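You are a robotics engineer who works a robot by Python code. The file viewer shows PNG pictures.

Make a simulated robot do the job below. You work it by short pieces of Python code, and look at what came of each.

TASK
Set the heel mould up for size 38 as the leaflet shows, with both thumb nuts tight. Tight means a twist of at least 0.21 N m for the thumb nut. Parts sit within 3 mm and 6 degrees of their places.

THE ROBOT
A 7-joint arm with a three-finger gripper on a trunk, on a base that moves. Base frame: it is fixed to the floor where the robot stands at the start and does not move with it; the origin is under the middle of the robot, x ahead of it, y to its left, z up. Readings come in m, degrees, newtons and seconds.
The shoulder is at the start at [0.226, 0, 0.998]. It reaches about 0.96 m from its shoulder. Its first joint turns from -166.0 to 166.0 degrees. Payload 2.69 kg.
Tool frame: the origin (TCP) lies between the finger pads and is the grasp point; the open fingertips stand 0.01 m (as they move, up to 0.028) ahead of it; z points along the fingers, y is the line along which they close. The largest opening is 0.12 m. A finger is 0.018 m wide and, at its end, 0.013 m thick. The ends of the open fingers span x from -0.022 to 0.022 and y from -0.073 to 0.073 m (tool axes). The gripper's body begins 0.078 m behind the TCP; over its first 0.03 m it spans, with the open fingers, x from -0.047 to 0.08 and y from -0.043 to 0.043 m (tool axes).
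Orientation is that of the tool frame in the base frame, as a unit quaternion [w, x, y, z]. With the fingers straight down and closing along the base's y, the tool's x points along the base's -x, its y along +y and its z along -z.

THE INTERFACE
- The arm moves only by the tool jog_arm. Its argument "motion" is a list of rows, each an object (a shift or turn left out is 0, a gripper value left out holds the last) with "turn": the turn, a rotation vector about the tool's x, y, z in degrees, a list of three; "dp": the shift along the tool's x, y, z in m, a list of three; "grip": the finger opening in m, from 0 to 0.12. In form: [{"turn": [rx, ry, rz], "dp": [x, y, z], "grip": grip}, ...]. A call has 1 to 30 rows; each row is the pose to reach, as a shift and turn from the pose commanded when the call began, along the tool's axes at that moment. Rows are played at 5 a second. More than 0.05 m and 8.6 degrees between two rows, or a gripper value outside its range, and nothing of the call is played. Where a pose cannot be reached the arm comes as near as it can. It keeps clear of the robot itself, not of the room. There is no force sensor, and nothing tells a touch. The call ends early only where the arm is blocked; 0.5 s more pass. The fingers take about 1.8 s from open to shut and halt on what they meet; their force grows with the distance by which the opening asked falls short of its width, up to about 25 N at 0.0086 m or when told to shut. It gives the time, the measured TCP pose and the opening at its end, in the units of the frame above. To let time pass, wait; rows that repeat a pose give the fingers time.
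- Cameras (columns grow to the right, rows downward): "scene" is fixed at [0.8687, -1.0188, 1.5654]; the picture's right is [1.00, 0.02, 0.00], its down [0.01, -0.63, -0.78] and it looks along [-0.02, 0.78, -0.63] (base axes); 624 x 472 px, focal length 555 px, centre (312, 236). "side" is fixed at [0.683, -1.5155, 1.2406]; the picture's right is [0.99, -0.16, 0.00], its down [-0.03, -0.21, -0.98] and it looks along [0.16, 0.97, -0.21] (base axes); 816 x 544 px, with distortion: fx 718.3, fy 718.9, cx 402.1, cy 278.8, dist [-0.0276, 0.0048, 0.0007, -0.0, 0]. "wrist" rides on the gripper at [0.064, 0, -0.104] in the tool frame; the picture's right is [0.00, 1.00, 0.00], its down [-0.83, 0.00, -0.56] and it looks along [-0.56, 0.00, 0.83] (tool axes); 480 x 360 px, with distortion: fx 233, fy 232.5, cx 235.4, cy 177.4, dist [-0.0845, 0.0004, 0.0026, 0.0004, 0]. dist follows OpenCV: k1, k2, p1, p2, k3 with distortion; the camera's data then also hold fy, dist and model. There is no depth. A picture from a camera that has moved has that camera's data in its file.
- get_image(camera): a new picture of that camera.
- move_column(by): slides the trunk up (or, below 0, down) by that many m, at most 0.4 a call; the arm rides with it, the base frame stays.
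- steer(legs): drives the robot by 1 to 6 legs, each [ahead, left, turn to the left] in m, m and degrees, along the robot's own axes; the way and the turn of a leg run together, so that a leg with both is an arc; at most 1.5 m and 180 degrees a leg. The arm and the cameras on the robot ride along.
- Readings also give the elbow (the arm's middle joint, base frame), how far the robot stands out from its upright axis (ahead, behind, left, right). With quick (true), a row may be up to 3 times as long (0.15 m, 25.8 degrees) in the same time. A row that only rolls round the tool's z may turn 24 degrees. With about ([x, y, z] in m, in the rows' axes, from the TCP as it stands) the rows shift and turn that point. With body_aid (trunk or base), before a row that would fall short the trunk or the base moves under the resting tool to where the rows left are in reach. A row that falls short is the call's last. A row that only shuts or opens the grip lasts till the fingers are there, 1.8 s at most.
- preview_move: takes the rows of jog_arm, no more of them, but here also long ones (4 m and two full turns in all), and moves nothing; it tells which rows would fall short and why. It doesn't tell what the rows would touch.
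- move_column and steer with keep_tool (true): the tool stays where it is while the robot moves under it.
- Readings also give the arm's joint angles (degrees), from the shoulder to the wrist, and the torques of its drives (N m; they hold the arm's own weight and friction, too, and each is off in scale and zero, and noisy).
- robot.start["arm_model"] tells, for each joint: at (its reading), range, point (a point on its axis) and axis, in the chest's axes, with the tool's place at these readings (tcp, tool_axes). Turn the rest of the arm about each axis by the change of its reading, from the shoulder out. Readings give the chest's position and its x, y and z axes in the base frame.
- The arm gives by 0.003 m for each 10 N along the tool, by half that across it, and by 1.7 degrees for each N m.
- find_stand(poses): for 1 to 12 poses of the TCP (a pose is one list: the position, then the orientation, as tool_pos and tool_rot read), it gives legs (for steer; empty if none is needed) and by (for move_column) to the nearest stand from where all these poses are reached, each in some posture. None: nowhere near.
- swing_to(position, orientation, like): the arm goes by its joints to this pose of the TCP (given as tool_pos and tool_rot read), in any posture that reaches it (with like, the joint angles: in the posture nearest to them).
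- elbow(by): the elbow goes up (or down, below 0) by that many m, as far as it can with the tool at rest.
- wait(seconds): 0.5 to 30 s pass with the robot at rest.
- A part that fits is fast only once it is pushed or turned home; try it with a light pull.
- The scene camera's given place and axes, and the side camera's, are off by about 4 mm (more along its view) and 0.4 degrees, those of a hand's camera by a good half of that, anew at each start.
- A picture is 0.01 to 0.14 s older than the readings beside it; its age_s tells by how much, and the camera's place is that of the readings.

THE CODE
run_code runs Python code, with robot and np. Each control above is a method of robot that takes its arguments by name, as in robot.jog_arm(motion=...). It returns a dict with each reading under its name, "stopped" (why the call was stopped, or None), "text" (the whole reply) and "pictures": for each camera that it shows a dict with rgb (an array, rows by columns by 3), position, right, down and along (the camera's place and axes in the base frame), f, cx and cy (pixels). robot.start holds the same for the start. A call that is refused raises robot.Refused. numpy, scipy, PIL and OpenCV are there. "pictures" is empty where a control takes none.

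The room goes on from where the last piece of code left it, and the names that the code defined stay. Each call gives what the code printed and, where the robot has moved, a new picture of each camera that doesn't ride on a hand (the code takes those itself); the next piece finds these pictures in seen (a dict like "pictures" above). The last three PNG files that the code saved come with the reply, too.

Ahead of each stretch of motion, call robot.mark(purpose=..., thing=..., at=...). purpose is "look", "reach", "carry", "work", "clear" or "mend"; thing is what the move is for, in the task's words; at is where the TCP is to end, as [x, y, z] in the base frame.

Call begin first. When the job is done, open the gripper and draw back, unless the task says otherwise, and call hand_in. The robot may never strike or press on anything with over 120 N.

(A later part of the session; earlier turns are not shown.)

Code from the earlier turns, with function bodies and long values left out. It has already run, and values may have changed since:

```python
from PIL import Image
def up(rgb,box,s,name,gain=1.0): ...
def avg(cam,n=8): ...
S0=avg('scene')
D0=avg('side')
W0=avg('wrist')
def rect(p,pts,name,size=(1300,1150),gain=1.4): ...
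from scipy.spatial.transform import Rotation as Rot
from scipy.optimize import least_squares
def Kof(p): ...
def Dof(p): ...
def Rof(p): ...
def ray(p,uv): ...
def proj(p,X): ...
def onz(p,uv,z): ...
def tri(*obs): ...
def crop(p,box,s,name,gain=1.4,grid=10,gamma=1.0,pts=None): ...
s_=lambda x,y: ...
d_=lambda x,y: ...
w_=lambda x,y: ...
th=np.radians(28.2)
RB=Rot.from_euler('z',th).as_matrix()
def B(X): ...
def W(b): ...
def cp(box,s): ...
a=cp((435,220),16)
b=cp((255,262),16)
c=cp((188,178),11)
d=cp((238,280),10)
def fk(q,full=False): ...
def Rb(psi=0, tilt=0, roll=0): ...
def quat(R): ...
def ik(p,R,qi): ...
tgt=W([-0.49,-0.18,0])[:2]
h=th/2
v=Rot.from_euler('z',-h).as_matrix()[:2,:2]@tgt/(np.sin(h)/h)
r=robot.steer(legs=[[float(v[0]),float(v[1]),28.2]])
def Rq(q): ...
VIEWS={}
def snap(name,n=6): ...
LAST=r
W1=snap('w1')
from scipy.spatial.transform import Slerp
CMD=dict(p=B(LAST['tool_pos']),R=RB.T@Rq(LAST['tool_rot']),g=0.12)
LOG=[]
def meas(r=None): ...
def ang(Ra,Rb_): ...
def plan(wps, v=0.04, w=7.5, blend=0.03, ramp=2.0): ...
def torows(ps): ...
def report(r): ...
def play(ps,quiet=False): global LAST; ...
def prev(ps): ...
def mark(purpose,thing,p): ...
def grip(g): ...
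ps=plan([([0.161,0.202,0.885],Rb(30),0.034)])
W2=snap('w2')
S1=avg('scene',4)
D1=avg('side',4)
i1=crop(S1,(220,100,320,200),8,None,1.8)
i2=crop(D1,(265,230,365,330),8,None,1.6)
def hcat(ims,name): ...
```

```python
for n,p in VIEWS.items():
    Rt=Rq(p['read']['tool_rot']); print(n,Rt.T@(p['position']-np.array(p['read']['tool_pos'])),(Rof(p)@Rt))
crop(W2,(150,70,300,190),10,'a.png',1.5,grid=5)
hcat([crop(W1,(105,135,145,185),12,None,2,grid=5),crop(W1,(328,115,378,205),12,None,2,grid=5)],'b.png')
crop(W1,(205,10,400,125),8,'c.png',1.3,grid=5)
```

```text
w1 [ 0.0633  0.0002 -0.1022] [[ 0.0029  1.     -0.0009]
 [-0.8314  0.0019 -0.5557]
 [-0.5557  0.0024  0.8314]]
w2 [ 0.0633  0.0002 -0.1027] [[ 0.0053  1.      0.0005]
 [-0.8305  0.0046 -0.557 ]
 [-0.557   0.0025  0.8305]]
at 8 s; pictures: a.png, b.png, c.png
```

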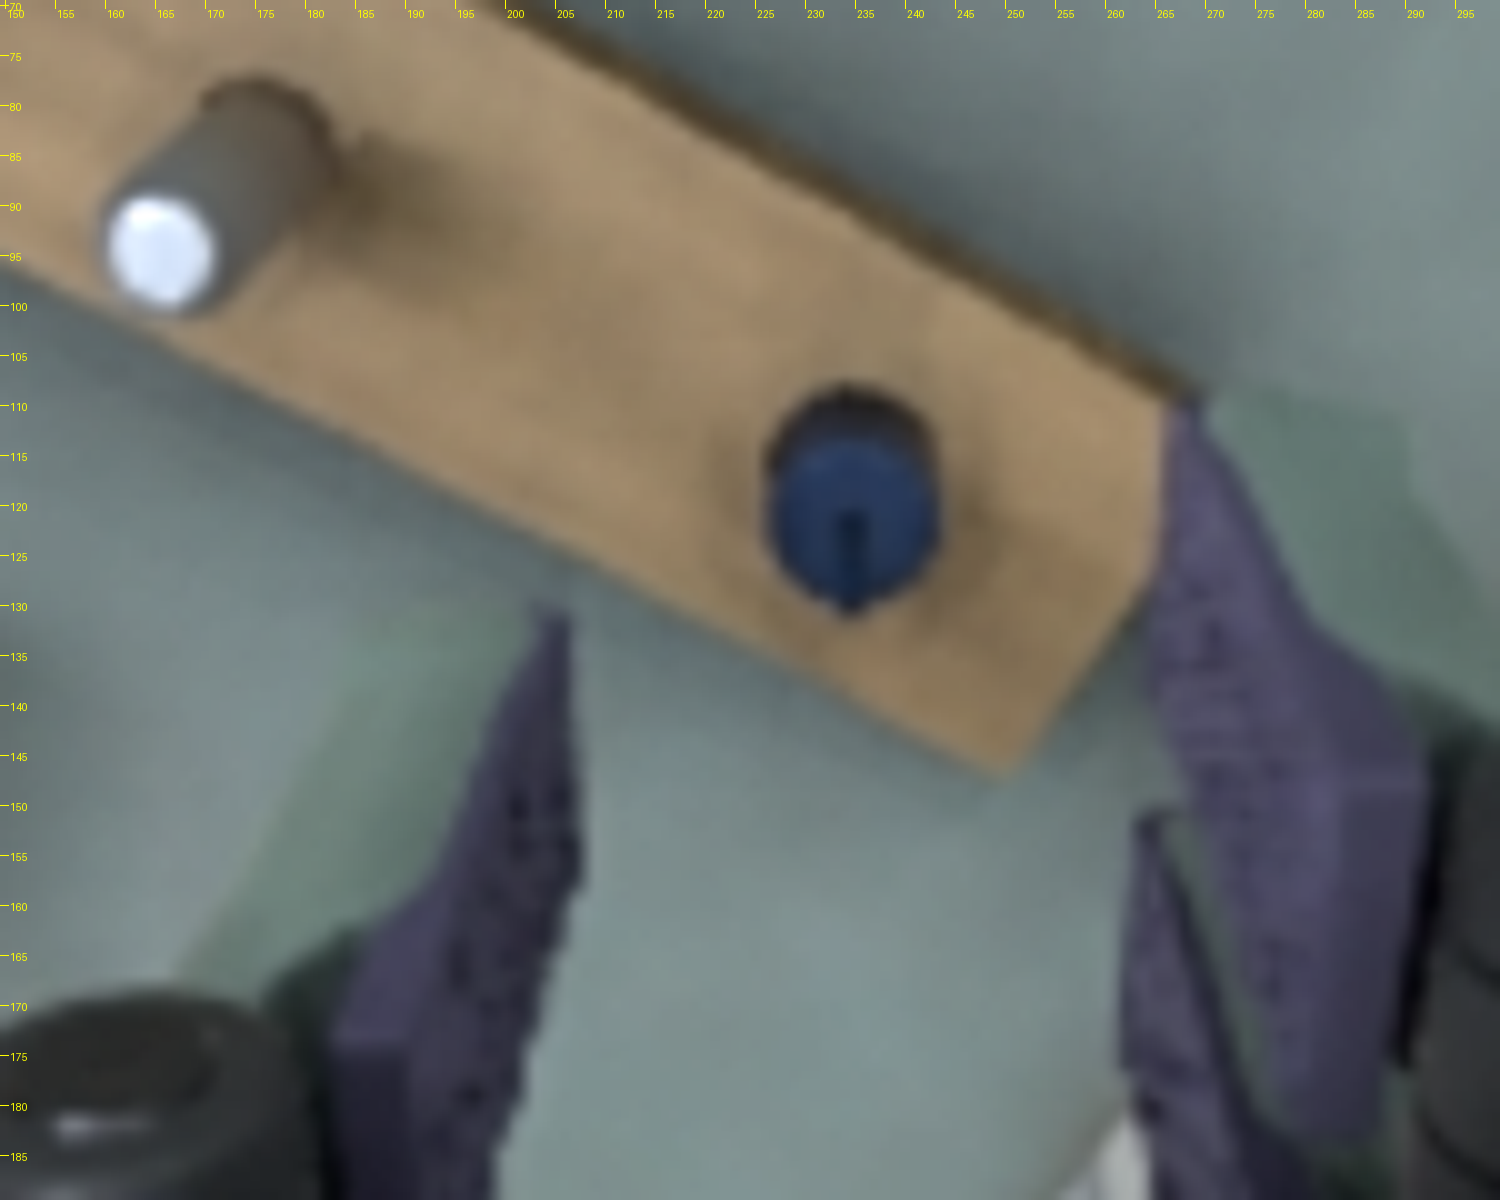

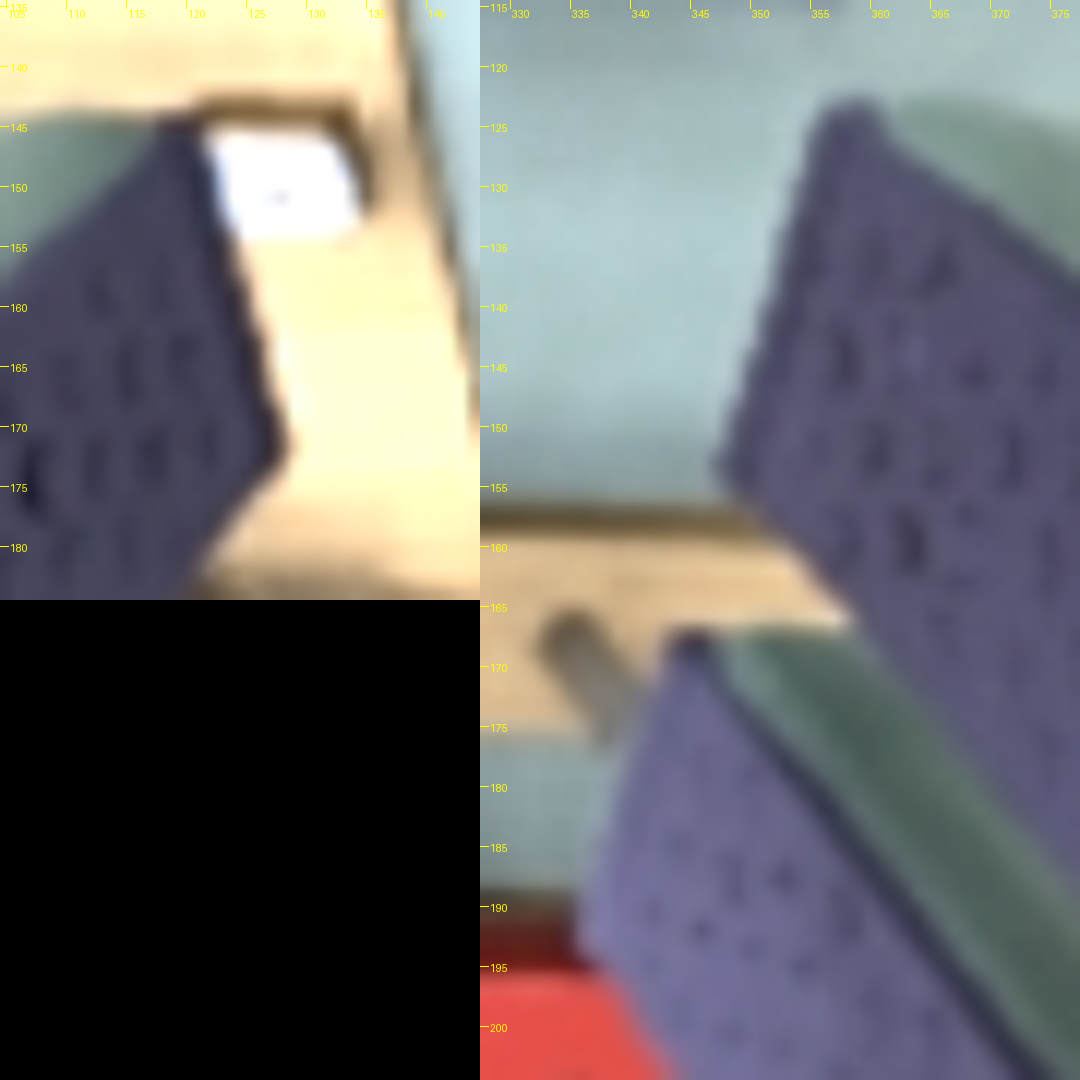

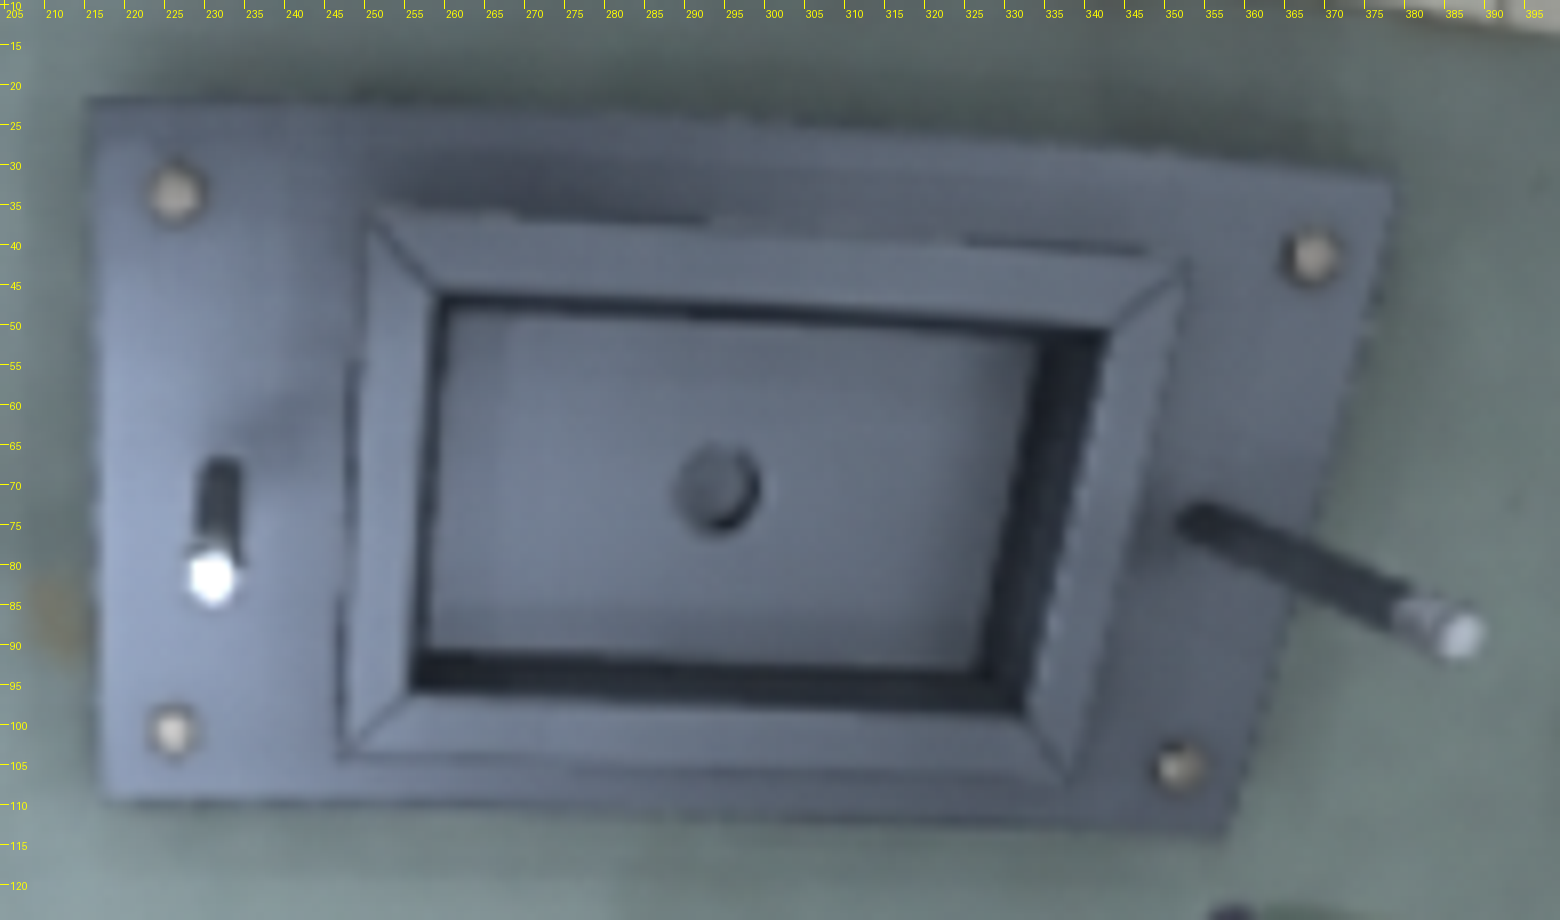

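```python
for i in range(2):
    r=robot.get_image(camera='wrist'); p=r['pictures']['wrist']; print(r['time'],r['tool_pos'],r['tool_rot'],p['position'],p['along'],r['joint angles'],r['chest position'],r['chest axes'])
print(LAST['time'],LAST['tool_pos'],LAST['tool_rot'],W2['position'],W2['along'],LAST['joint angles'],LAST['chest position'],LAST['chest axes'])
Rt=Rq(r['tool_rot']); print(Rt.T@(p['position']-np.array(r['tool_pos'])),(Rof(p)@Rt))
def blob(p,uv,rad,sign=-1,ch=None):
    g=p['rgb'].mean(2) if ch is None else p['rgb'][...,ch]
    uv=np.array(uv,float)
    for it in range(4):
        yy,xx=np.mgrid[:g.shape[0],:g.shape[1]]; d=np.hypot(xx-uv[0],yy-uv[1])
        bg=np.median(g[(d>rad)&(d<rad+1.5)]); v=sign*(g-bg)*(d<=rad); pk=np.percentile(v[d<=rad],95)
        wgt=np.clip((v/pk-0.25)/0.5,0,1); uv=np.array([(wgt*xx).sum(),(wgt*yy).sum()])/wgt.sum()
    return uv
VIEWS['w0']=W0; W0['read']=robot.start; VIEWS['S']=S0; VIEWS['D']=D0
t3=lambda x,y:(x/3-.5,y/3-.5)
OBS={}
def ob(v,n,uv,s=0.4): OBS[(v,n)]=(np.array(uv,float),s)
for v,lst,rad in [('w0',[w_(831,696),w_(733,729),w_(687,742),w_(640,759),w_(598,773),w_(514,801)],3.5),('w1',[t3(1005,622),t3(930,621),t3(894,620),t3(854,620),t3(818,619),t3(739,618)],5),('S',[s_(608,567),s_(647,608),s_(666,627),s_(688,651),s_(709,672),s_(752,720)],3.6)]:
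    for i,uv in enumerate(lst): ob(v,'pl%d'%i,blob(VIEWS[v],uv,rad,ch=0),0.25)
for i,(uv,rad) in enumerate([(t3(294,469),9),(t3(118,390),10),(t3(40,354),11)]): ob('w2','pl%d'%i,blob(W2,uv,rad,ch=0),0.25)
for i,uv in enumerate([(360.5,307.9),(373,311.9),(378.8,314),(386,316.2)]): ob('D','pl%d'%i,uv,0.4)
ob('D','pl5',d_(748,576))
m=cp((205,10),8)
for n,u1,u0,us,ud in [('scFL',m(1312,257),w_(389,207),c(155,470),d(157,535)),('scBL',m(1180,767),w_(538,395),c(564,351),None),('scBR',m(174,731),w_(172,563),c(940,890),d(1005,666)),('scFR',m(176,194),None,c(490,1039),d(612,753)),
   ('hole',m(716,489),w_(267,401),c(531,679),None),('stL',m(1460,636),w_(383,465),c(332,95),d(352,113)),('stR',m(212,578),None,c(668,574),d(781,279))]:
    for v,u in zip(['w1','w0','S','D'],[u1,u0,us,ud]):
        if u is not None: ob(v,n,u,0.4 if n[:2]!='st' else 0.6)
ob('w2','dw1',blob(W2,t3(498,286),8,1),.3);ob('w2','dw2',blob(W2,t3(268,167),8,1),.3)
ob('w0','dw1',w_(818,584),.5);ob('w0','dw2',w_(707,626),.5);ob('D','dw1',d(857,237),.5);ob('D','dw2',d(974,280),.5)
ob('S','dw1',(275.3,177.5),.5);ob('S','dw2',(284.2,187.6),.5)
ob('w2','pin',(234.5,121.2),.4);ob('S','pin',(267.1,173.6),.5);ob('D','pin',(312.3,306.6),.5);ob('w0','pin',w_(931,499),.6)
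ob('w2','pintip',(234.5,129.6),.6);ob('S','pintip',(267,168),.6);ob('D','pintip',(312.3,300.4),.5)
ob('w2','dark',t3(88,62),.6);ob('w1','dark',t3(931,516),.6);ob('D','dark',d(1100,370),.6);ob('S','dark',(293.7,202.9),.6)
ob('w0','nut1',blob(W0,w_(808,237),5),.3);ob('w1','nut1',blob(W1,t3(1262,312),4.5),.3);ob('D','nut1',d(252,386),.5)
ob('w1','h1hole',blob(W1,t3(435,250),7),.3);ob('S','h1hole',b(395,322),.4);ob('D','h1hole',d(1160,640),.5)
ob('w1','h2hole',t3(419,798),.7);ob('S','h2hole',a(632,442),.4)
for n,u1,u0,us in [('or1',t3(533,446),w_(188,713),s_(682,941)),('or2',t3(563,475),w_(238,727),s_(700,912))]:
    ob('w1',n,blob(W1,u1,3.5,ch=0),.3);ob('S',n,blob(S0,us,2.5,ch=0),.3);ob('w0',n,u0,.6)
# finger pad corners in the tool frame
fa=cp((105,135),12);fb=lambda x,y:cp((328,115),12)(x-480,y);f2=cp((150,70),10)
FING=[('o',.009,-.06,fa(203,112)),('o',-.009,-.06,fa(292,455)),('o',.022,.06,fb(820,98)),('o',.004,.06,fb(712,468)),('o',-.004,.06,fb(668,628)),('o',-.022,.06,fb(573,945)),
      ('c',.009,-.017,f2(570,603)),('c',-.009,-.017,f2(588,865)),('c',.022,.017,f2(1165,398)),('c',-.004,.017,f2(1135,808)),('c',-.022,.017,f2(1118,1065))]
PC=np.array([0.064,0,-0.104]); an=np.arctan2(0.5565,0.8309); RC=np.array([[0,1,0],[-np.cos(an),0,-np.sin(an)],[-np.sin(an),0,np.cos(an)]])
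def camof(pt,Rt,ex):
    # wrist camera for a tool pose, with mount correction ex
    Rc=RC@Rot.from_rotvec(ex[3:]).as_matrix().T@Rt.T
    return dict(position=pt+Rt@(PC+ex[:3]),right=Rc[0],down=Rc[1],along=Rc[2],f=W0['f'],fy=W0['fy'],cx=W0['cx'],cy=W0['cy'],dist=W0['dist'])
for k,x,y,uv in FING: print(k,x,y,np.round(proj(camof(np.zeros(3),np.eye(3),np.zeros(6)),[x,y,0.01 if k=='o' else 0.028])[0]-uv,1))
```

```text
Traceback (most recent call last):
  File "code12", line 3, in <module>
    r=robot.get_image(camera='wrist'); p=r['pictures']['wrist']; print(r['time'],r['tool_pos'],r['tool_rot'],p['position'],p['along'],r['joint angles'],r['chest position'],r['chest axes'])
                                                                       ~^^^^^^^^
KeyError: 'time'
at 8 s; pictures: none, as the robot has not moved
```

```python
for i in range(2):
    r=robot.get_image(camera='wrist'); p=r['pictures']['wrist']; print(p['position'],p['along'],p['right'])
print(LAST['time'],LAST['tool_pos'],LAST['tool_rot'],W2['position'],W2['along'],LAST['joint angles'],LAST['chest position'],LAST['chest axes'])
print({k:(v['position'],v['along']) for k,v in LAST['pictures'].items()})
def blob(p,uv,rad,sign=-1,ch=None):
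    g=p['rgb'].mean(2) if ch is None else p['rgb'][...,ch]
    uv=np.array(uv,float)
    for it in range(4):
        yy,xx=np.mgrid[:g.shape[0],:g.shape[1]]; d=np.hypot(xx-uv[0],yy-uv[1])
        bg=np.median(g[(d>rad)&(d<rad+1.5)]); v=sign*(g-bg)*(d<=rad); pk=np.percentile(v[d<=rad],95)
        wgt=np.clip((v/pk-0.25)/0.5,0,1); uv=np.array([(wgt*xx).sum(),(wgt*yy).sum()])/wgt.sum()
    return uv
VIEWS['w0']=W0; W0['read']=robot.start; VIEWS['S']=S0; VIEWS['D']=D0
t3=lambda x,y:(x/3-.5,y/3-.5)
OBS={}
def ob(v,n,uv,s=0.4): OBS[(v,n)]=(np.array(uv,float),s)
for v,lst,rad in [('w0',[w_(831,696),w_(733,729),w_(687,742),w_(640,759),w_(598,773),w_(514,801)],3.5),('w1',[t3(1005,622),t3(930,621),t3(894,620),t3(854,620),t3(818,619),t3(739,618)],5),('S',[s_(608,567),s_(647,608),s_(666,627),s_(688,651),s_(709,672),s_(752,720)],3.6)]:
    for i,uv in enumerate(lst): ob(v,'pl%d'%i,blob(VIEWS[v],uv,rad,ch=0),0.25)
for i,(uv,rad) in enumerate([(t3(294,469),9),(t3(118,390),10),(t3(40,354),11)]): ob('w2','pl%d'%i,blob(W2,uv,rad,ch=0),0.25)
for i,uv in enumerate([(360.5,307.9),(373,311.9),(378.8,314),(386,316.2)]): ob('D','pl%d'%i,uv,0.4)
ob('D','pl5',d_(748,576))
m=cp((205,10),8)
for n,u1,u0,us,ud in [('scFL',m(1312,257),w_(389,207),c(155,470),d(157,535)),('scBL',m(1180,767),w_(538,395),c(564,351),None),('scBR',m(174,731),w_(172,563),c(940,890),d(1005,666)),('scFR',m(176,194),None,c(490,1039),d(612,753)),
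   ('hole',m(716,489),w_(267,401),c(531,679),None),('stL',m(1460,636),w_(383,465),c(332,95),d(352,113)),('stR',m(212,578),None,c(668,574),d(781,279))]:
    for v,u in zip(['w1','w0','S','D'],[u1,u0,us,ud]):
        if u is not None: ob(v,n,u,0.4 if n[:2]!='st' else 0.6)
ob('w2','dw1',blob(W2,t3(498,286),8,1),.3);ob('w2','dw2',blob(W2,t3(268,167),8,1),.3)
ob('w0','dw1',w_(818,584),.5);ob('w0','dw2',w_(707,626),.5);ob('D','dw1',d(857,237),.5);ob('D','dw2',d(974,280),.5)
ob('S','dw1',(275.3,177.5),.5);ob('S','dw2',(284.2,187.6),.5)
ob('w2','pin',(234.5,121.2),.4);ob('S','pin',(267.1,173.6),.5);ob('D','pin',(312.3,306.6),.5);ob('w0','pin',w_(931,499),.6)
ob('w2','pintip',(234.5,129.6),.6);ob('S','pintip',(267,168),.6);ob('D','pintip',(312.3,300.4),.5)
ob('w2','dark',t3(88,62),.6);ob('w1','dark',t3(931,516),.6);ob('D','dark',d(1100,370),.6);ob('S','dark',(293.7,202.9),.6)
ob('w0','nut1',blob(W0,w_(808,237),5),.3);ob('w1','nut1',blob(W1,t3(1262,312),4.5),.3);ob('D','nut1',d(252,386),.5)
ob('w1','h1hole',blob(W1,t3(435,250),7),.3);ob('S','h1hole',b(395,322),.4);ob('D','h1hole',d(1160,640),.5)
ob('w1','h2hole',t3(419,798),.7);ob('S','h2hole',a(632,442),.4)
for n,u1,u0,us in [('or1',t3(533,446),w_(188,713),s_(682,941)),('or2',t3(563,475),w_(238,727),s_(700,912))]:
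    ob('w1',n,blob(W1,u1,3.5,ch=0),.3);ob('S',n,blob(S0,us,2.5,ch=0),.3);ob('w0',n,u0,.6)
fa=cp((105,135),12);fb=lambda x,y:cp((328,115),12)(x-480,y);f2=cp((150,70),10)
FING=[('o',.009,-.06,fa(203,112)),('o',-.009,-.06,fa(292,455)),('o',.022,.06,fb(820,98)),('o',.004,.06,fb(712,468)),('o',-.004,.06,fb(668,628)),('o',-.022,.06,fb(573,945)),
      ('c',.009,-.017,f2(570,603)),('c',-.009,-.017,f2(588,865)),('c',.022,.017,f2(1165,398)),('c',-.004,.017,f2(1135,808)),('c',-.022,.017,f2(1118,1065))]
PC=np.array([0.064,0,-0.104]); an=np.arctan2(0.5565,0.8309); RC=np.array([[0,1,0],[-np.cos(an),0,-np.sin(an)],[-np.sin(an),0,np.cos(an)]])
def camof(pt,Rt,ex):
    Rc=RC@Rot.from_rotvec(ex[3:]).as_matrix().T@Rt.T
    return dict(position=pt+Rt@(PC+ex[:3]),right=Rc[0],down=Rc[1],along=Rc[2],f=W0['f'],fy=W0['fy'],cx=W0['cx'],cy=W0['cy'],dist=W0['dist'])
for k,x,y,uv in FING: print(k,x,y,np.round(proj(camof(np.zeros(3),np.eye(3),np.zeros(6)),[x,y,0.01 if k=='o' else 0.028])[0]-uv,1))
```

```text
[0.7016 0.0833 0.9934] [ 0.2937  0.476  -0.829 ] [-0.8508  0.5255  0.0003]
[0.7016 0.0833 0.9934] [ 0.2937  0.476  -0.829 ] [-0.8508  0.5255  0.0003]
7.7 [0.7354, 0.1371, 0.8909] [0.001, -0.485, 0.875, 0.001] [0.7016 0.0833 0.9934] [ 0.2937  0.476  -0.829 ] [-85.7, 99.6, 81.2, 89.2, 80.5, 98.7, 146.2] [0.457, -0.4251, 1.0001] [[0.8732, 0.4874, 0.0], [-0.4874, 0.8732, 0.0], [0.0, 0.0, 1.0]]
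{}
o 0.009 -0.06 [4.9 1.5]
o -0.009 -0.06 [5.1 0.4]
o 0.022 0.06 [-5.3  0.3]
o 0.004 0.06 [-4.4 -0.1]
o -0.004 0.06 [-4.1 -1.3]
o -0.022 0.06 [-3.2 -2.9]
c 0.009 -0.017 [0.8 1.9]
c -0.009 -0.017 [0.8 1.7]
c 0.022 0.017 [-1.1  1.4]
c -0.004 0.017 [-0.8  0.5]
c -0.022 0.017 [-0.8 -1.5]
at 8 s; pictures: none, as the robot has not moved
```

```python
def toolpose(v):
    p=VIEWS[v]; return np.array(p['read']['tool_pos'],float),Rq(p['read']['tool_rot'])
def toolpose2(v):
    p=VIEWS[v]; Rt=Rof(p).T@RC; return p['position']-Rt@PC,Rt
for v in ['w0','w1','w2']:
    p1,R1=toolpose(v);p2,R2=toolpose2(v);rd=VIEWS[v]['read'];ca=np.array(rd['chest axes']).T;pf,Rf=fk(np.array(rd['joint angles']));pf=ca@pf+rd['chest position'];Rf=ca@Rf
    print(v,B(p1),'cam-derived',R1.T@(p2-p1)*1000,np.degrees(Rot.from_matrix(R1.T@R2).as_rotvec()),'fk',R1.T@(pf-p1)*1000,np.degrees(Rot.from_matrix(R1.T@Rf).as_rotvec()))
def fixcam(p,e):
    q={k:v for k,v in p.items() if k not in('rgb','read')}; Rc=Rof(p)@Rot.from_rotvec(e[3:]).as_matrix().T
    q.update(position=p['position']+e[:3],right=Rc[0],down=Rc[1],along=Rc[2]); return q
def fproj(p,X):
    cc=(np.atleast_2d(X)-p['position'])@np.array([p['right'],p['down'],p['along']]).T; x=cc[:,0]/cc[:,2];y=cc[:,1]/cc[:,2];k=Dof(p);r2=x*x+y*y;s=1+k[0]*r2+k[1]*r2*r2
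    return np.c_[p['f']*(x*s+2*k[2]*x*y+k[3]*(r2+2*x*x))+p['cx'],p.get('fy',p['f'])*(y*s+k[2]*(r2+2*y*y)+2*k[3]*x*y)+p['cy']]
PTS={};CAMS={};TP={}
def BA(verbose=True,fs=0.8):
    global EX,ZT
    wv=sorted({v for v,n in OBS if v not in 'SD'}); names=sorted({n for v,n in OBS})
    names=[n for n in names if sum(1 for v,k in OBS if k==n)>1]
    X0=np.array([tri(*[(VIEWS[v],OBS[(v,k)][0]) for v,k in OBS if k==n])[0] for n in names])
    idx={v:[(names.index(n),)+OBS[(v,n)] for vv,n in OBS if vv==v and n in names] for v in wv+['S','D']}
    idx={v:(np.array([i[0] for i in l]),np.array([i[1] for i in l]),np.array([i[2] for i in l])) for v,l in idx.items() if l}
    tp={v:toolpose(v) for v in wv}
    def un(x):
        cams={'S':fixcam(S0,x[6:12]),'D':fixcam(D0,x[12:18])};tps={}
        for i,v in enumerate(wv):
            e=x[21+6*i:27+6*i];tps[v]=(tp[v][0]+e[:3],Rot.from_rotvec(e[3:]).as_matrix()@tp[v][1]);cams[v]=camof(*tps[v],x[:6])
        return cams,x[21+6*len(wv):].reshape(-1,3),tps
    def f(x):
        cams,X,_=un(x);res=[]
        for v,(i,uv,s) in idx.items(): res.append(((fproj(cams[v],X[i])-uv)/s[:,None]).ravel())
        c0=camof(np.zeros(3),np.eye(3),x[:6])
        res.append(((fproj(c0,np.array([[a_,b_+np.sign(b_)*x[20],x[18] if k=='o' else x[19]] for k,a_,b_,uv in FING]))-np.array([u[3] for u in FING]))/fs).ravel())
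        res+= [x[:3]/.0025,x[3:6]/.005,x[6:9]/.005,x[9:12]/.007,x[12:15]/.005,x[15:18]/.007,[(x[18]-.01)/.001,(x[19]-.028)/.001,x[20]/.0005]]
        for i,v in enumerate(wv): e=x[21+6*i:27+6*i]; res+=[e[:3]/(.0005 if v!='w0' else .001),e[3:]/.002]
        return np.concatenate(res)
    x0=np.r_[np.zeros(18),.01,.028,0,np.zeros(6*len(wv)),X0.ravel()]
    s=least_squares(f,x0,x_scale=.001,loss='soft_l1',f_scale=2); cams,X,tps=un(s.x); EX=s.x[:6];ZT=s.x[18:21]
    CAMS.update(cams);PTS.update({n:B(X[i]) for i,n in enumerate(names)});TP.update(tps)
    sd=np.sqrt(np.diag(np.linalg.inv(s.jac.T@s.jac)))
    print('EX mm',EX[:3]*1000,'deg',np.degrees(EX[3:]),'sd',sd[:3]*1000,np.degrees(sd[3:6]),'tips',ZT,'rms',np.sqrt(np.mean(s.fun**2)))
    for v,(i,uv,sg) in idx.items():
        e=fproj(cams[v],X[i])-uv
        for j in range(len(i)):
            if np.abs(e[j]).max()>2.5*sg[j]: print('  outlier',v,names[i[j]],e[j])
    if verbose:
        for i,v in enumerate(wv): e=s.x[21+6*i:27+6*i];print(v,np.round(e[:3]@RB*1000,2),np.round(np.degrees(e[3:]@RB),2))
        for i,n in enumerate(names): print(n,PTS[n],np.round(sd[21+6*len(wv)+3*i:][:3]*1000,1))
BA()
c0=camof(np.zeros(3),np.eye(3),EX)
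for k,x,y,uv in FING: print(k,x,y,np.round(proj(c0,[x,y+np.sign(y)*ZT[2],ZT[0] if k=='o' else ZT[1]])[0]-uv,1))
```

```text
w0 [-0.0831  0.2638  1.0632] cam-derived [-1.0931 -0.1349 -0.5995] [-0.1667 -0.1125 -0.3323] fk [ 0.0314 -0.4539 -0.5801] [-0.0552 -0.1835  0.0066]
w1 [ 0.0132 -0.0798  1.0644] cam-derived [-0.6113  0.4662  1.8909] [-0.0526  0.0535 -0.1638] fk [-1.4471  0.6439  0.7319] [-0.0393 -0.0974  0.0213]
w2 [0.1606 0.2034 0.8909] cam-derived [-0.8132  0.52    1.2839] [ 0.0272 -0.0394 -0.3019] fk [-0.8078 -1.0438 -0.1376] [ 0.0282  0.0117 -0.0097]
EX mm [-2.3789 -0.2132  4.2629] deg [ 0.1013 -0.0811 -0.4537] sd [0.4302 0.3799 0.977 ] [0.1306 0.1411 0.1181] tips [0.0095 0.028  0.0001] rms 0.4505424504234233
w0 [-0.03  0.6   0.79] [-0.02 -0.06  0.  ]
w1 [ 0.02  0.28 -0.27] [0.01 0.02 0.03]
w2 [-0.03 -0.38  0.06] [-0.02  0.01 -0.02]
dark [0.1619 0.0516 0.8298] [0.8 0.8 1.4]
dw1 [0.1616 0.1522 0.8412] [0.7 0.6 1.6]
dw2 [0.1616 0.102  0.8417] [0.8 0.6 1.4]
h1hole [ 0.0147 -0.1957  0.8584] [0.9 0.8 1.4]
h2hole [ 0.3971 -0.2822  0.8584] [1.8 1.8 2.1]
hole [0.0015 0.0009 0.8196] [0.8 0.8 1.5]
nut1 [0.0368 0.2119 0.8144] [0.7 0.8 1.5]
or1 [ 0.1327 -0.1763  0.8089] [1.1 0.9 1.5]
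or2 [ 0.1515 -0.1611  0.8085] [1.1 0.9 1.6]
pin [0.1612 0.2026 0.8225] [0.7 0.8 1.8]
pintip [0.1616 0.2028 0.8383] [0.7 1.  1.9]
pl0 [0.2419 0.1184 0.8262] [0.9 0.7 1.4]
pl1 [0.2422 0.0681 0.826 ] [0.9 0.7 1.3]
pl2 [0.2424 0.0449 0.8257] [0.9 0.8 1.3]
pl3 [0.2422 0.0189 0.8261] [0.9 0.9 1.4]
pl4 [ 0.2427 -0.0041  0.8257] [1.  0.9 1.4]
pl5 [ 0.2427 -0.0543  0.8259] [1.  0.9 1.4]
scBL [0.0455 0.0956 0.8217] [0.8 0.8 1.5]
scBR [ 0.0463 -0.0927  0.8219] [0.9 0.8 1.4]
scFL [-0.0425  0.0955  0.8213] [0.8 0.8 1.5]
scFR [-0.0416 -0.0932  0.8219] [0.9 0.8 1.5]
stL [0.0016 0.0882 0.9045] [0.7 0.8 1.4]
stR [ 0.0026 -0.0849  0.9053] [0.8 0.8 1.6]
o 0.009 -0.06 [0.  0.3]
o -0.009 -0.06 [0.6 0.3]
o 0.022 0.06 [ 0.  -0.1]
o 0.004 0.06 [-0.1  0.7]
o -0.004 0.06 [-0.2 -0. ]
o -0.022 0.06 [-0.  -0.8]
c 0.009 -0.017 [-0.3  0.3]
c -0.009 -0.017 [-0.4  1. ]
c 0.022 0.017 [ 0.3 -0.5]
c -0.004 0.017 [0.1 0.1]
c -0.022 0.017 [-0.2 -1.2]
at 8 s; pictures: none, as the robot has not moved
```

```python
print('rack BL',B(tri((CAMS['w2'],(249.5,147.3)),(CAMS['S'],(269.5,170.3)))[0]),'rack FL',B(tri((CAMS['D'],(301.3,310.8)),(CAMS['S'],(257.3,173.8)))[0]))
print('rack BR',B(tri((CAMS['w1'],t3(627,521)),(CAMS['S'],(337.4,251.3)))[0]))
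for n,uv in [('pin',(312.2,311.6)),('dw1',(323.5,315.6)),('dw2',(335.3,320))]:
    o,dd=ray(CAMS['D'],uv);X=W(PTS[n]);t=np.dot((X-o)[:2],dd[:2])/np.dot(dd[:2],dd[:2]);print(n,'foot z',(o+t*dd)[2])
pt,Rt=TP['w2'];pt=B(pt);Rt=RB.T@Rt
off=pt-CMD['p'];print('offset',off)
tg=np.r_[PTS['pin'][:2],0.8412]-0.0007*Rt[:,1]-off;print(tg)
mark('reach','core pin',tg)
play(plan([(tg,None,0.026)],v=0.02))
W3=snap('w3'); crop(W3,(160,90,320,230),8,'a.png',1.5,grid=5)
S1=avg('scene',4);D1=avg('side',4)
hcat([crop(S1,(240,140,300,200),12,None,1.8),crop(D1,(285,270,345,330),12,None,1.6)],'b.png')
```

```text
rack BL [0.178  0.2268 0.8135] rack FL [0.1467 0.2302 0.8102]
rack BR [ 0.1786 -0.1244  0.8132]
pin foot z 0.8114517907269296
dw1 foot z 0.8123630113960827
dw2 foot z 0.8128084817356682
offset [-0.0005  0.001   0.001 ]
[0.1621 0.2011 0.8402]
t 8.9 stop None pos [0.1628 0.2017 0.8427] err mm [0.8 0.6 2.5] rot err [ 0.23 -0.23 -0.3 ] w 0.027 
  q [-86.1, 96.1, 84.6, 91.5, 84.0, 95.0, 145.2] tau [1.19, 15.82, -6.59, -0.17, 0.01, 0.08, 0.03] chest z 1.0002
at 9 s; pictures: scene, side, a.png, b.png
```

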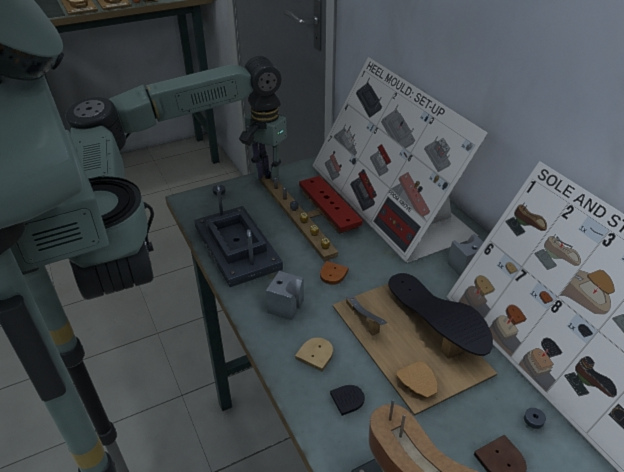

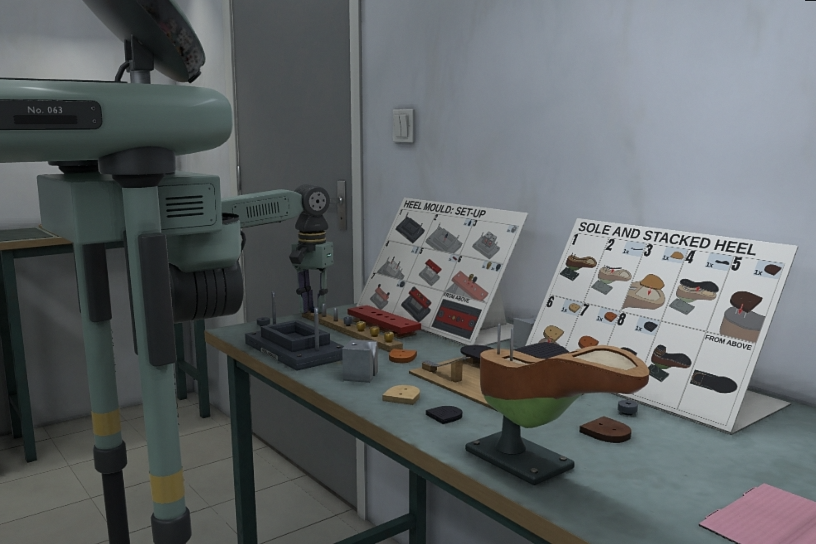

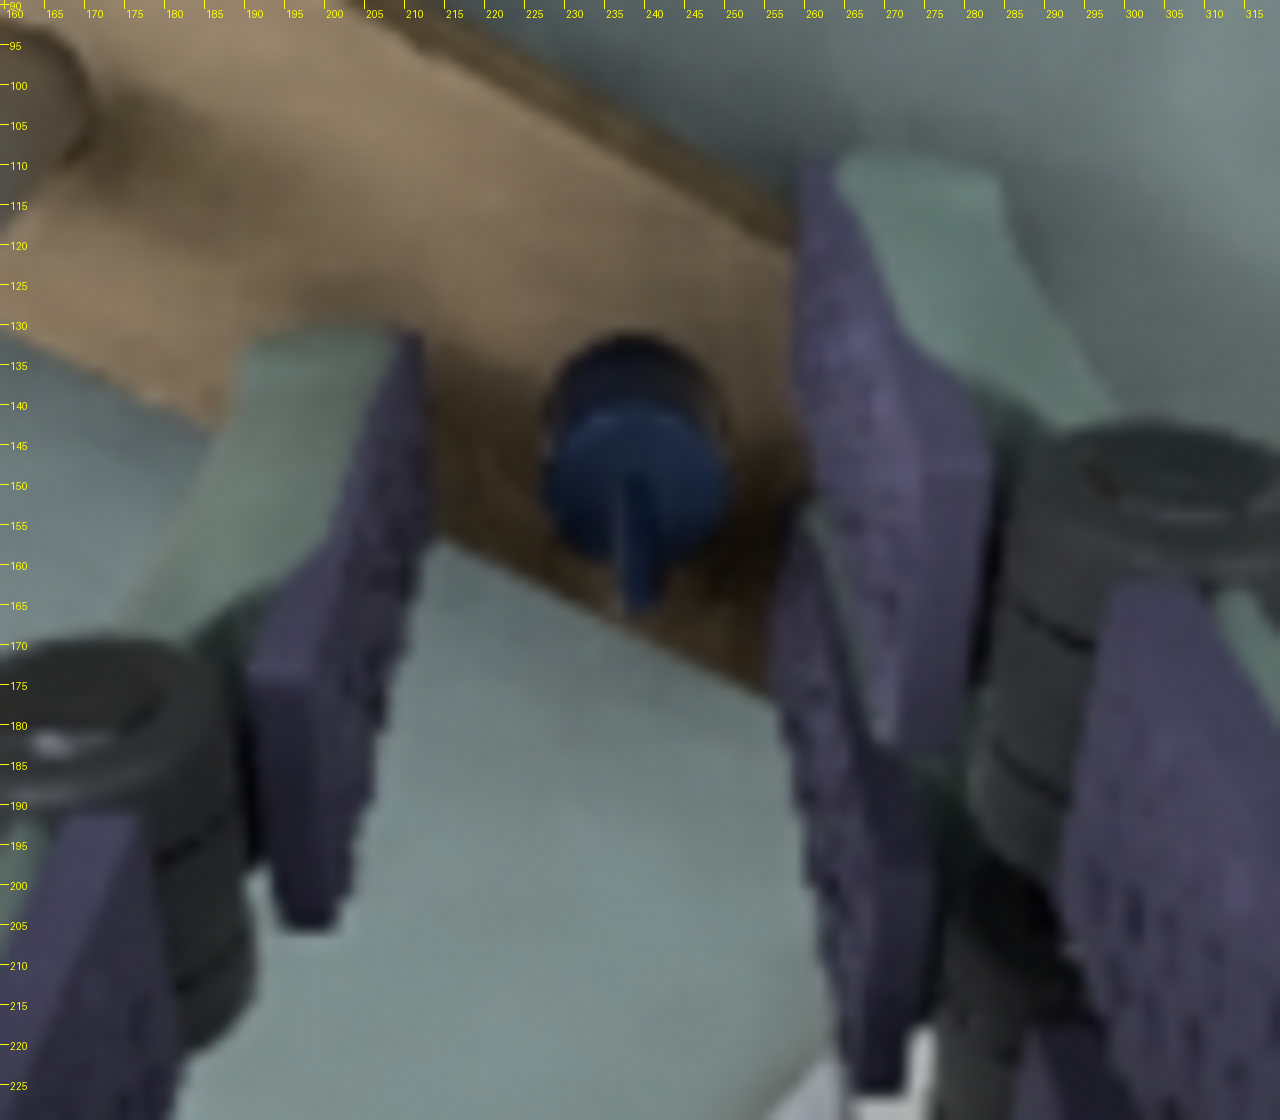

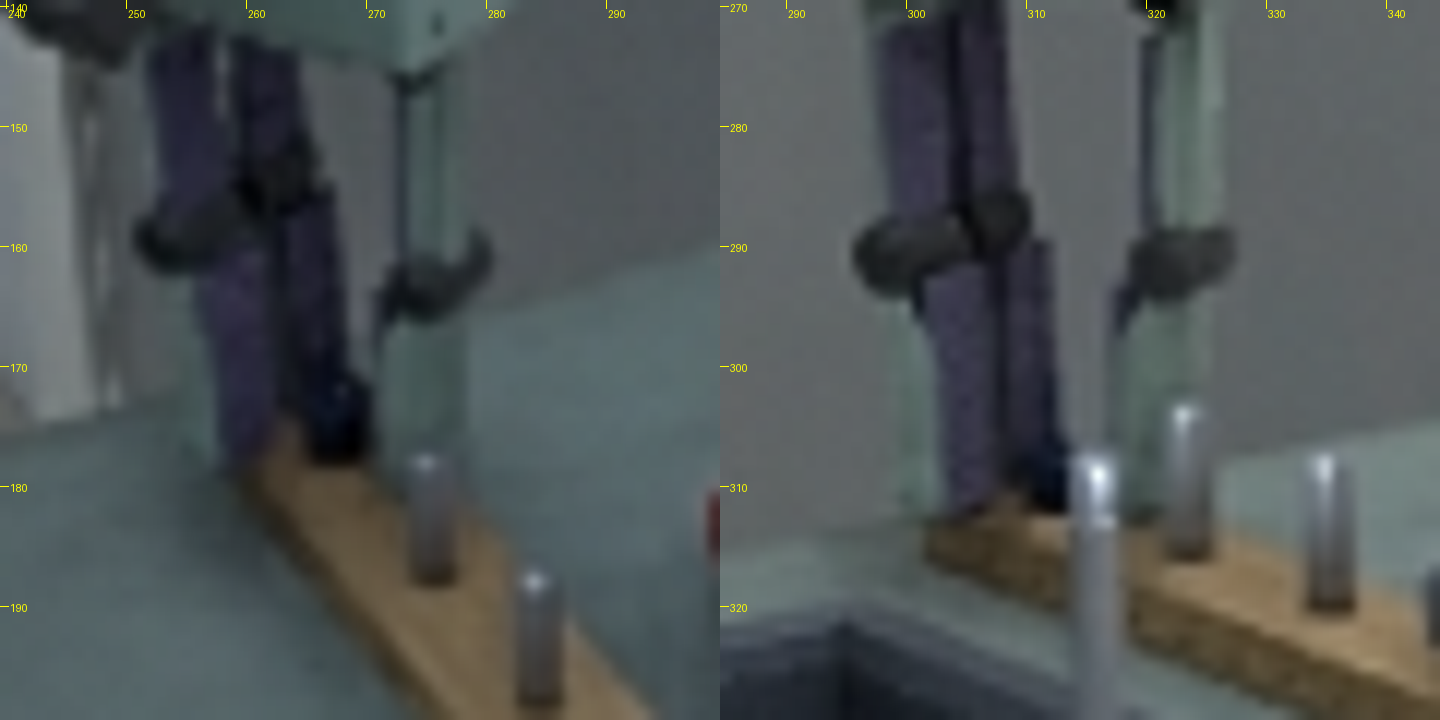

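```python
f3=cp((160,90),8)
ob('w3','pin',f3(637,484),.4); ob('w3','pintip',f3(640,600),.6)
crop(W3,(0,0,480,360),3,'a.png',1.3,grid=20)
def intool(uv,z=None,x=None,y=None):
    o,dd=ray(camof(np.zeros(3),np.eye(3),EX),uv); k,val=(2,z) if z is not None else ((0,x) if x is not None else (1,y)); return o+dd*(val-o[k])/dd[k]
for z in (0.016,0.018,0.020): print(intool(f3(637,484),z=z))
print(np.round(proj(CAMS['w2'],W(PTS['dw1']))),np.round(proj(camof(*toolpose('w3'),EX),[W(PTS[k]) for k in('dw1','dw2','pl0','pl1')]),1))
```

```text
[0.0023 0.0021 0.016 ]
[0.0012 0.0022 0.018 ]
[0.0002 0.0022 0.02  ]
[[165.  95.]] [[142.7 118.9]
 [ 35.2  67.7]
 [ 65.6 190.1]
 [ -6.5 158.6]]
at 9 s; pictures: a.png
```

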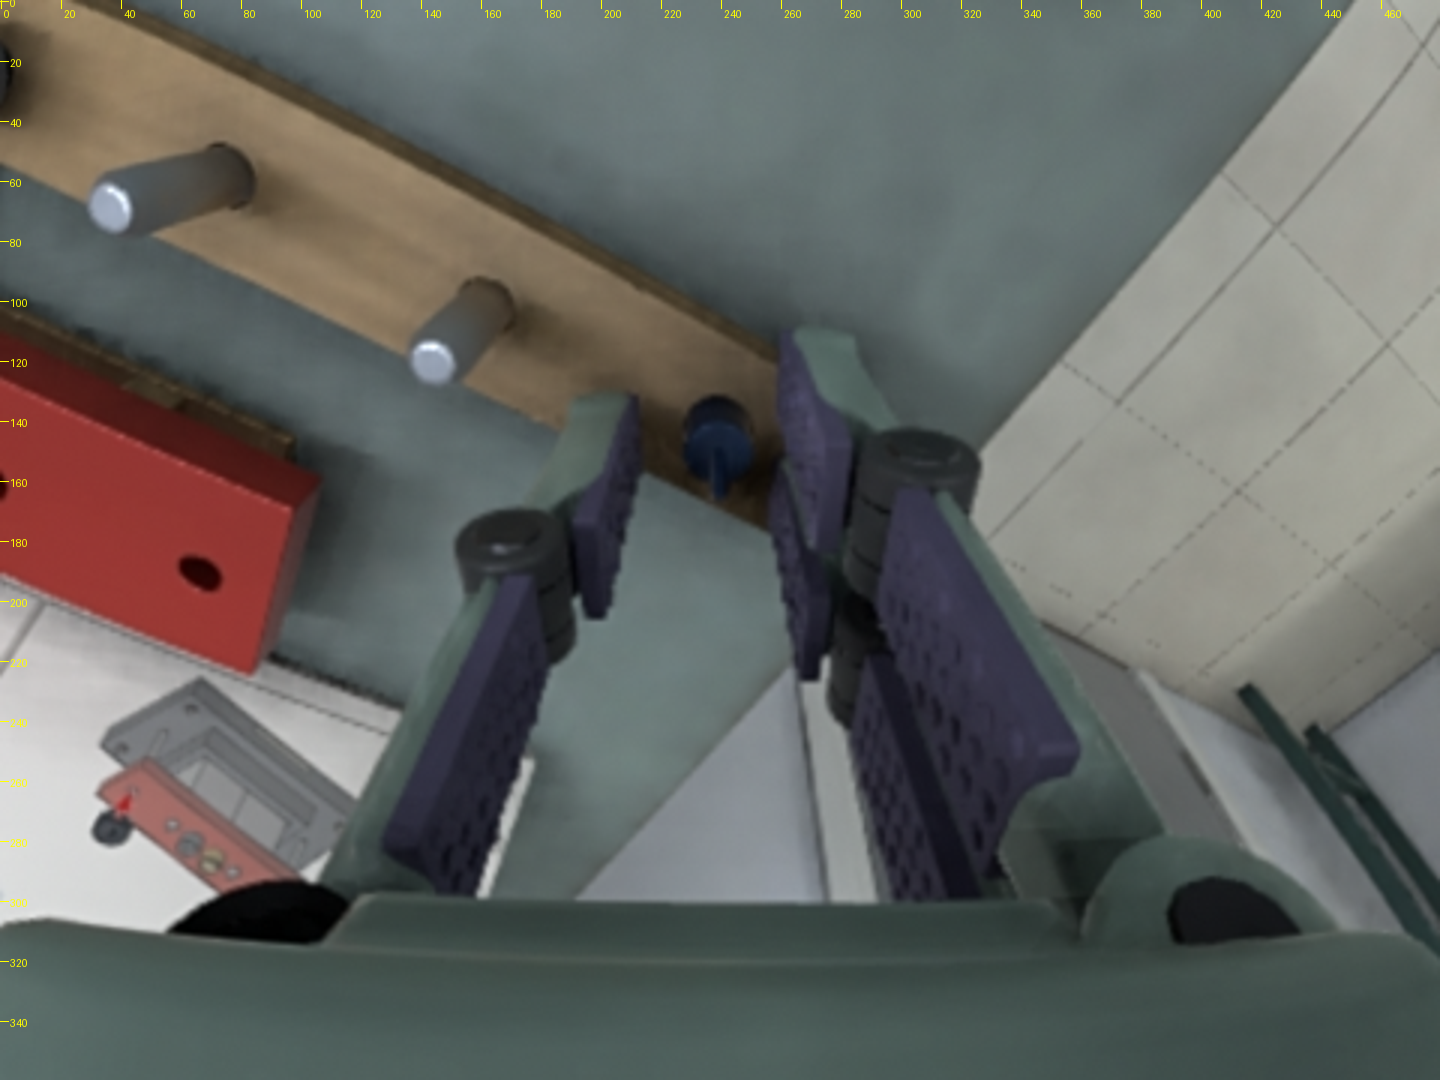

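```python
ob('w3','dw1',blob(W3,t3(433,361),9,1),.3);ob('w3','dw2',blob(W3,t3(110,208),9,1),.3);ob('w3','pl0',blob(W3,t3(200,573),10,ch=0),.25)
BA()
def rel(v,X):
    pt,Rt=TP[v]; return Rt.T@(W(X)-pt)
print(rel('w3',PTS['pin']),rel('w3',PTS['pintip']),B(TP['w3'][0]))
```

```text
EX mm [-2.3748 -0.2714  4.1973] deg [ 0.0829 -0.0723 -0.467 ] sd [0.4185 0.3603 0.9753] [0.123  0.1314 0.1171] tips [0.0095 0.028  0.0001] rms 0.45267051591926055
w0 [-0.07  0.69  0.84] [-0.01 -0.06  0.  ]
w1 [ 0.04  0.33 -0.27] [0.02 0.02 0.02]
w2 [ 0.03 -0.12  0.12] [ 0.01  0.01 -0.05]
w3 [-0.07 -0.32 -0.06] [-0.04 -0.    0.04]
dark [0.1619 0.0518 0.8298] [0.8 0.7 1.4]
dw1 [0.1616 0.1524 0.8412] [0.6 0.5 1.5]
dw2 [0.1617 0.1022 0.8415] [0.7 0.5 1.3]
h1hole [ 0.0147 -0.1956  0.8584] [0.9 0.8 1.4]
h2hole [ 0.3972 -0.282   0.8582] [1.7 1.8 2.1]
hole [0.0015 0.0011 0.8196] [0.8 0.7 1.5]
nut1 [0.0367 0.2121 0.8146] [0.7 0.7 1.5]
or1 [ 0.1327 -0.1761  0.8088] [1.  0.8 1.5]
or2 [ 0.1515 -0.161   0.8084] [1.  0.8 1.5]
pin [0.1613 0.203  0.8229] [0.5 0.7 1.7]
pintip [0.1617 0.2032 0.8385] [0.6 0.9 1.7]
pl0 [0.2419 0.1186 0.8262] [0.8 0.6 1.3]
pl1 [0.2422 0.0684 0.826 ] [0.8 0.6 1.2]
pl2 [0.2424 0.0452 0.8256] [0.8 0.7 1.2]
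pl3 [0.2422 0.0191 0.8261] [0.9 0.8 1.3]
pl4 [ 0.2427 -0.0039  0.8256] [0.9 0.8 1.4]
pl5 [ 0.2428 -0.0541  0.8258] [0.9 0.8 1.3]
scBL [0.0455 0.0959 0.8218] [0.7 0.7 1.4]
scBR [ 0.0463 -0.0925  0.8218] [0.8 0.8 1.3]
scFL [-0.0425  0.0957  0.8214] [0.7 0.7 1.4]
scFR [-0.0416 -0.0931  0.8219] [0.8 0.8 1.4]
stL [0.0016 0.0884 0.9045] [0.7 0.8 1.4]
stR [ 0.0026 -0.0847  0.9053] [0.8 0.8 1.6]
[0.0005 0.0021 0.0197] [0.     0.0021 0.0041] [0.1628 0.2014 0.8426]
at 9 s; pictures: none, as the robot has not moved
```

```python
p=CMD['p']+CMD['R']@np.array([0.0003,0.0012,0])+[0,0,0.0025]
mark('reach','core pin',p)
play([(p,CMD['R'],0.022),(p,CMD['R'],0.018),(p,CMD['R'],0.003)])
W4=snap('w4'); i1=crop(W4,(190,100,290,220),8,None,2,grid=5)
print(LAST['width'])
hcat([i1],'a.png')
```

```text
t 10.2 stop None pos [0.1623 0.2037 0.8426] err mm [ 1.1  1.7 -0.1] rot err [ 0.   -0.11 -0.15] w 0.0125 
  q [-86.1, 96.1, 84.6, 91.1, 83.8, 95.2, 145.7] tau [0.37, 18.9, -9.49, -0.54, 0.09, 0.07, 0.1] chest z 1.0
0.0125
at 10 s; pictures: scene, side, a.png
```

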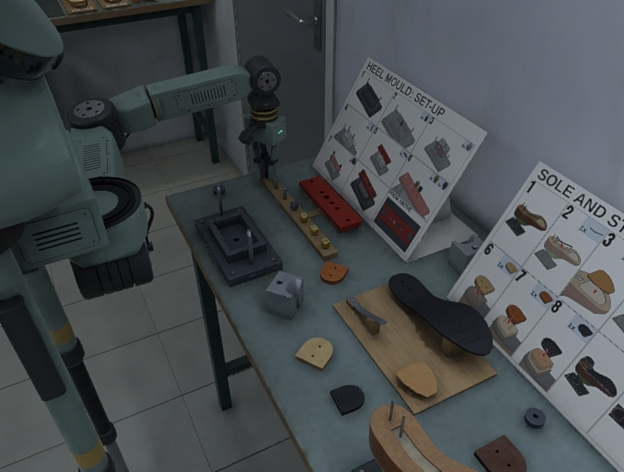

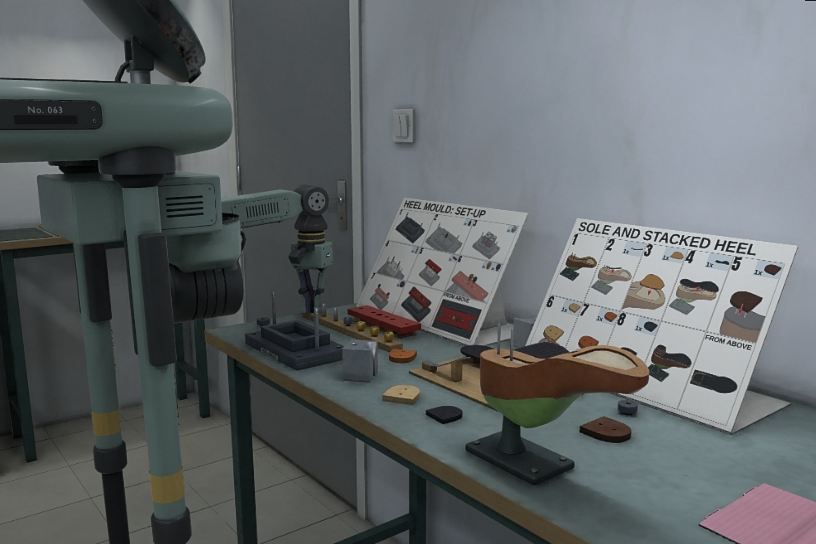

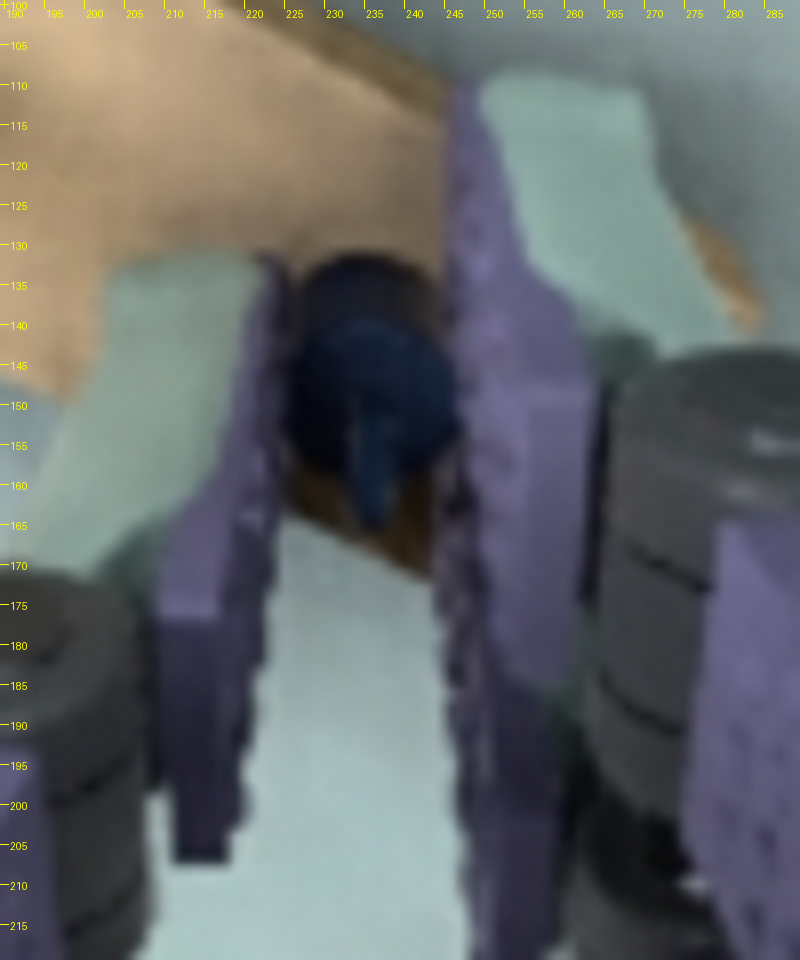

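```python
p0=CMD['p'].copy(); tg=np.array([0.0012,-0.0003,0.893])
mark('carry','core pin',[tg[0],tg[1],0.851])
ps=plan([([p0[0],p0[1],0.87],None,None,0.015),([p0[0]-0.003,p0[1]-0.003,0.91],None,None),([0.01,0.008,0.915],Rb(0),None),(tg,None,None,0.02)],blend=0.02); prev(ps)
play(ps)
W5=snap('w5'); crop(W5,(0,0,480,360),3,'a.png',1.3,grid=20); crop(W5,(190,85,290,185),10,'b.png',2,grid=5)
S1=avg('scene',4);D1=avg('side',4)
hcat([crop(S1,(205,180,265,250),12,None,2.2),crop(D1,(265,270,325,340),12,None,2)],'c.png')
```

```text
12 rows: every row is in reach
t 13.0 stop None pos [ 0.0004 -0.      0.8925] err mm [-0.8  0.3 -0.5] rot err [ 0.33 -0.08  0.29] w 0.0125 
  q [-101.7, 98.3, 67.6, 137.9, 67.9, 98.5, 141.3] tau [0.73, 11.69, -6.76, -3.01, 0.11, 0.01, 0.08] chest z 0.9966
at 13 s; pictures: scene, side, a.png, b.png, c.png
```

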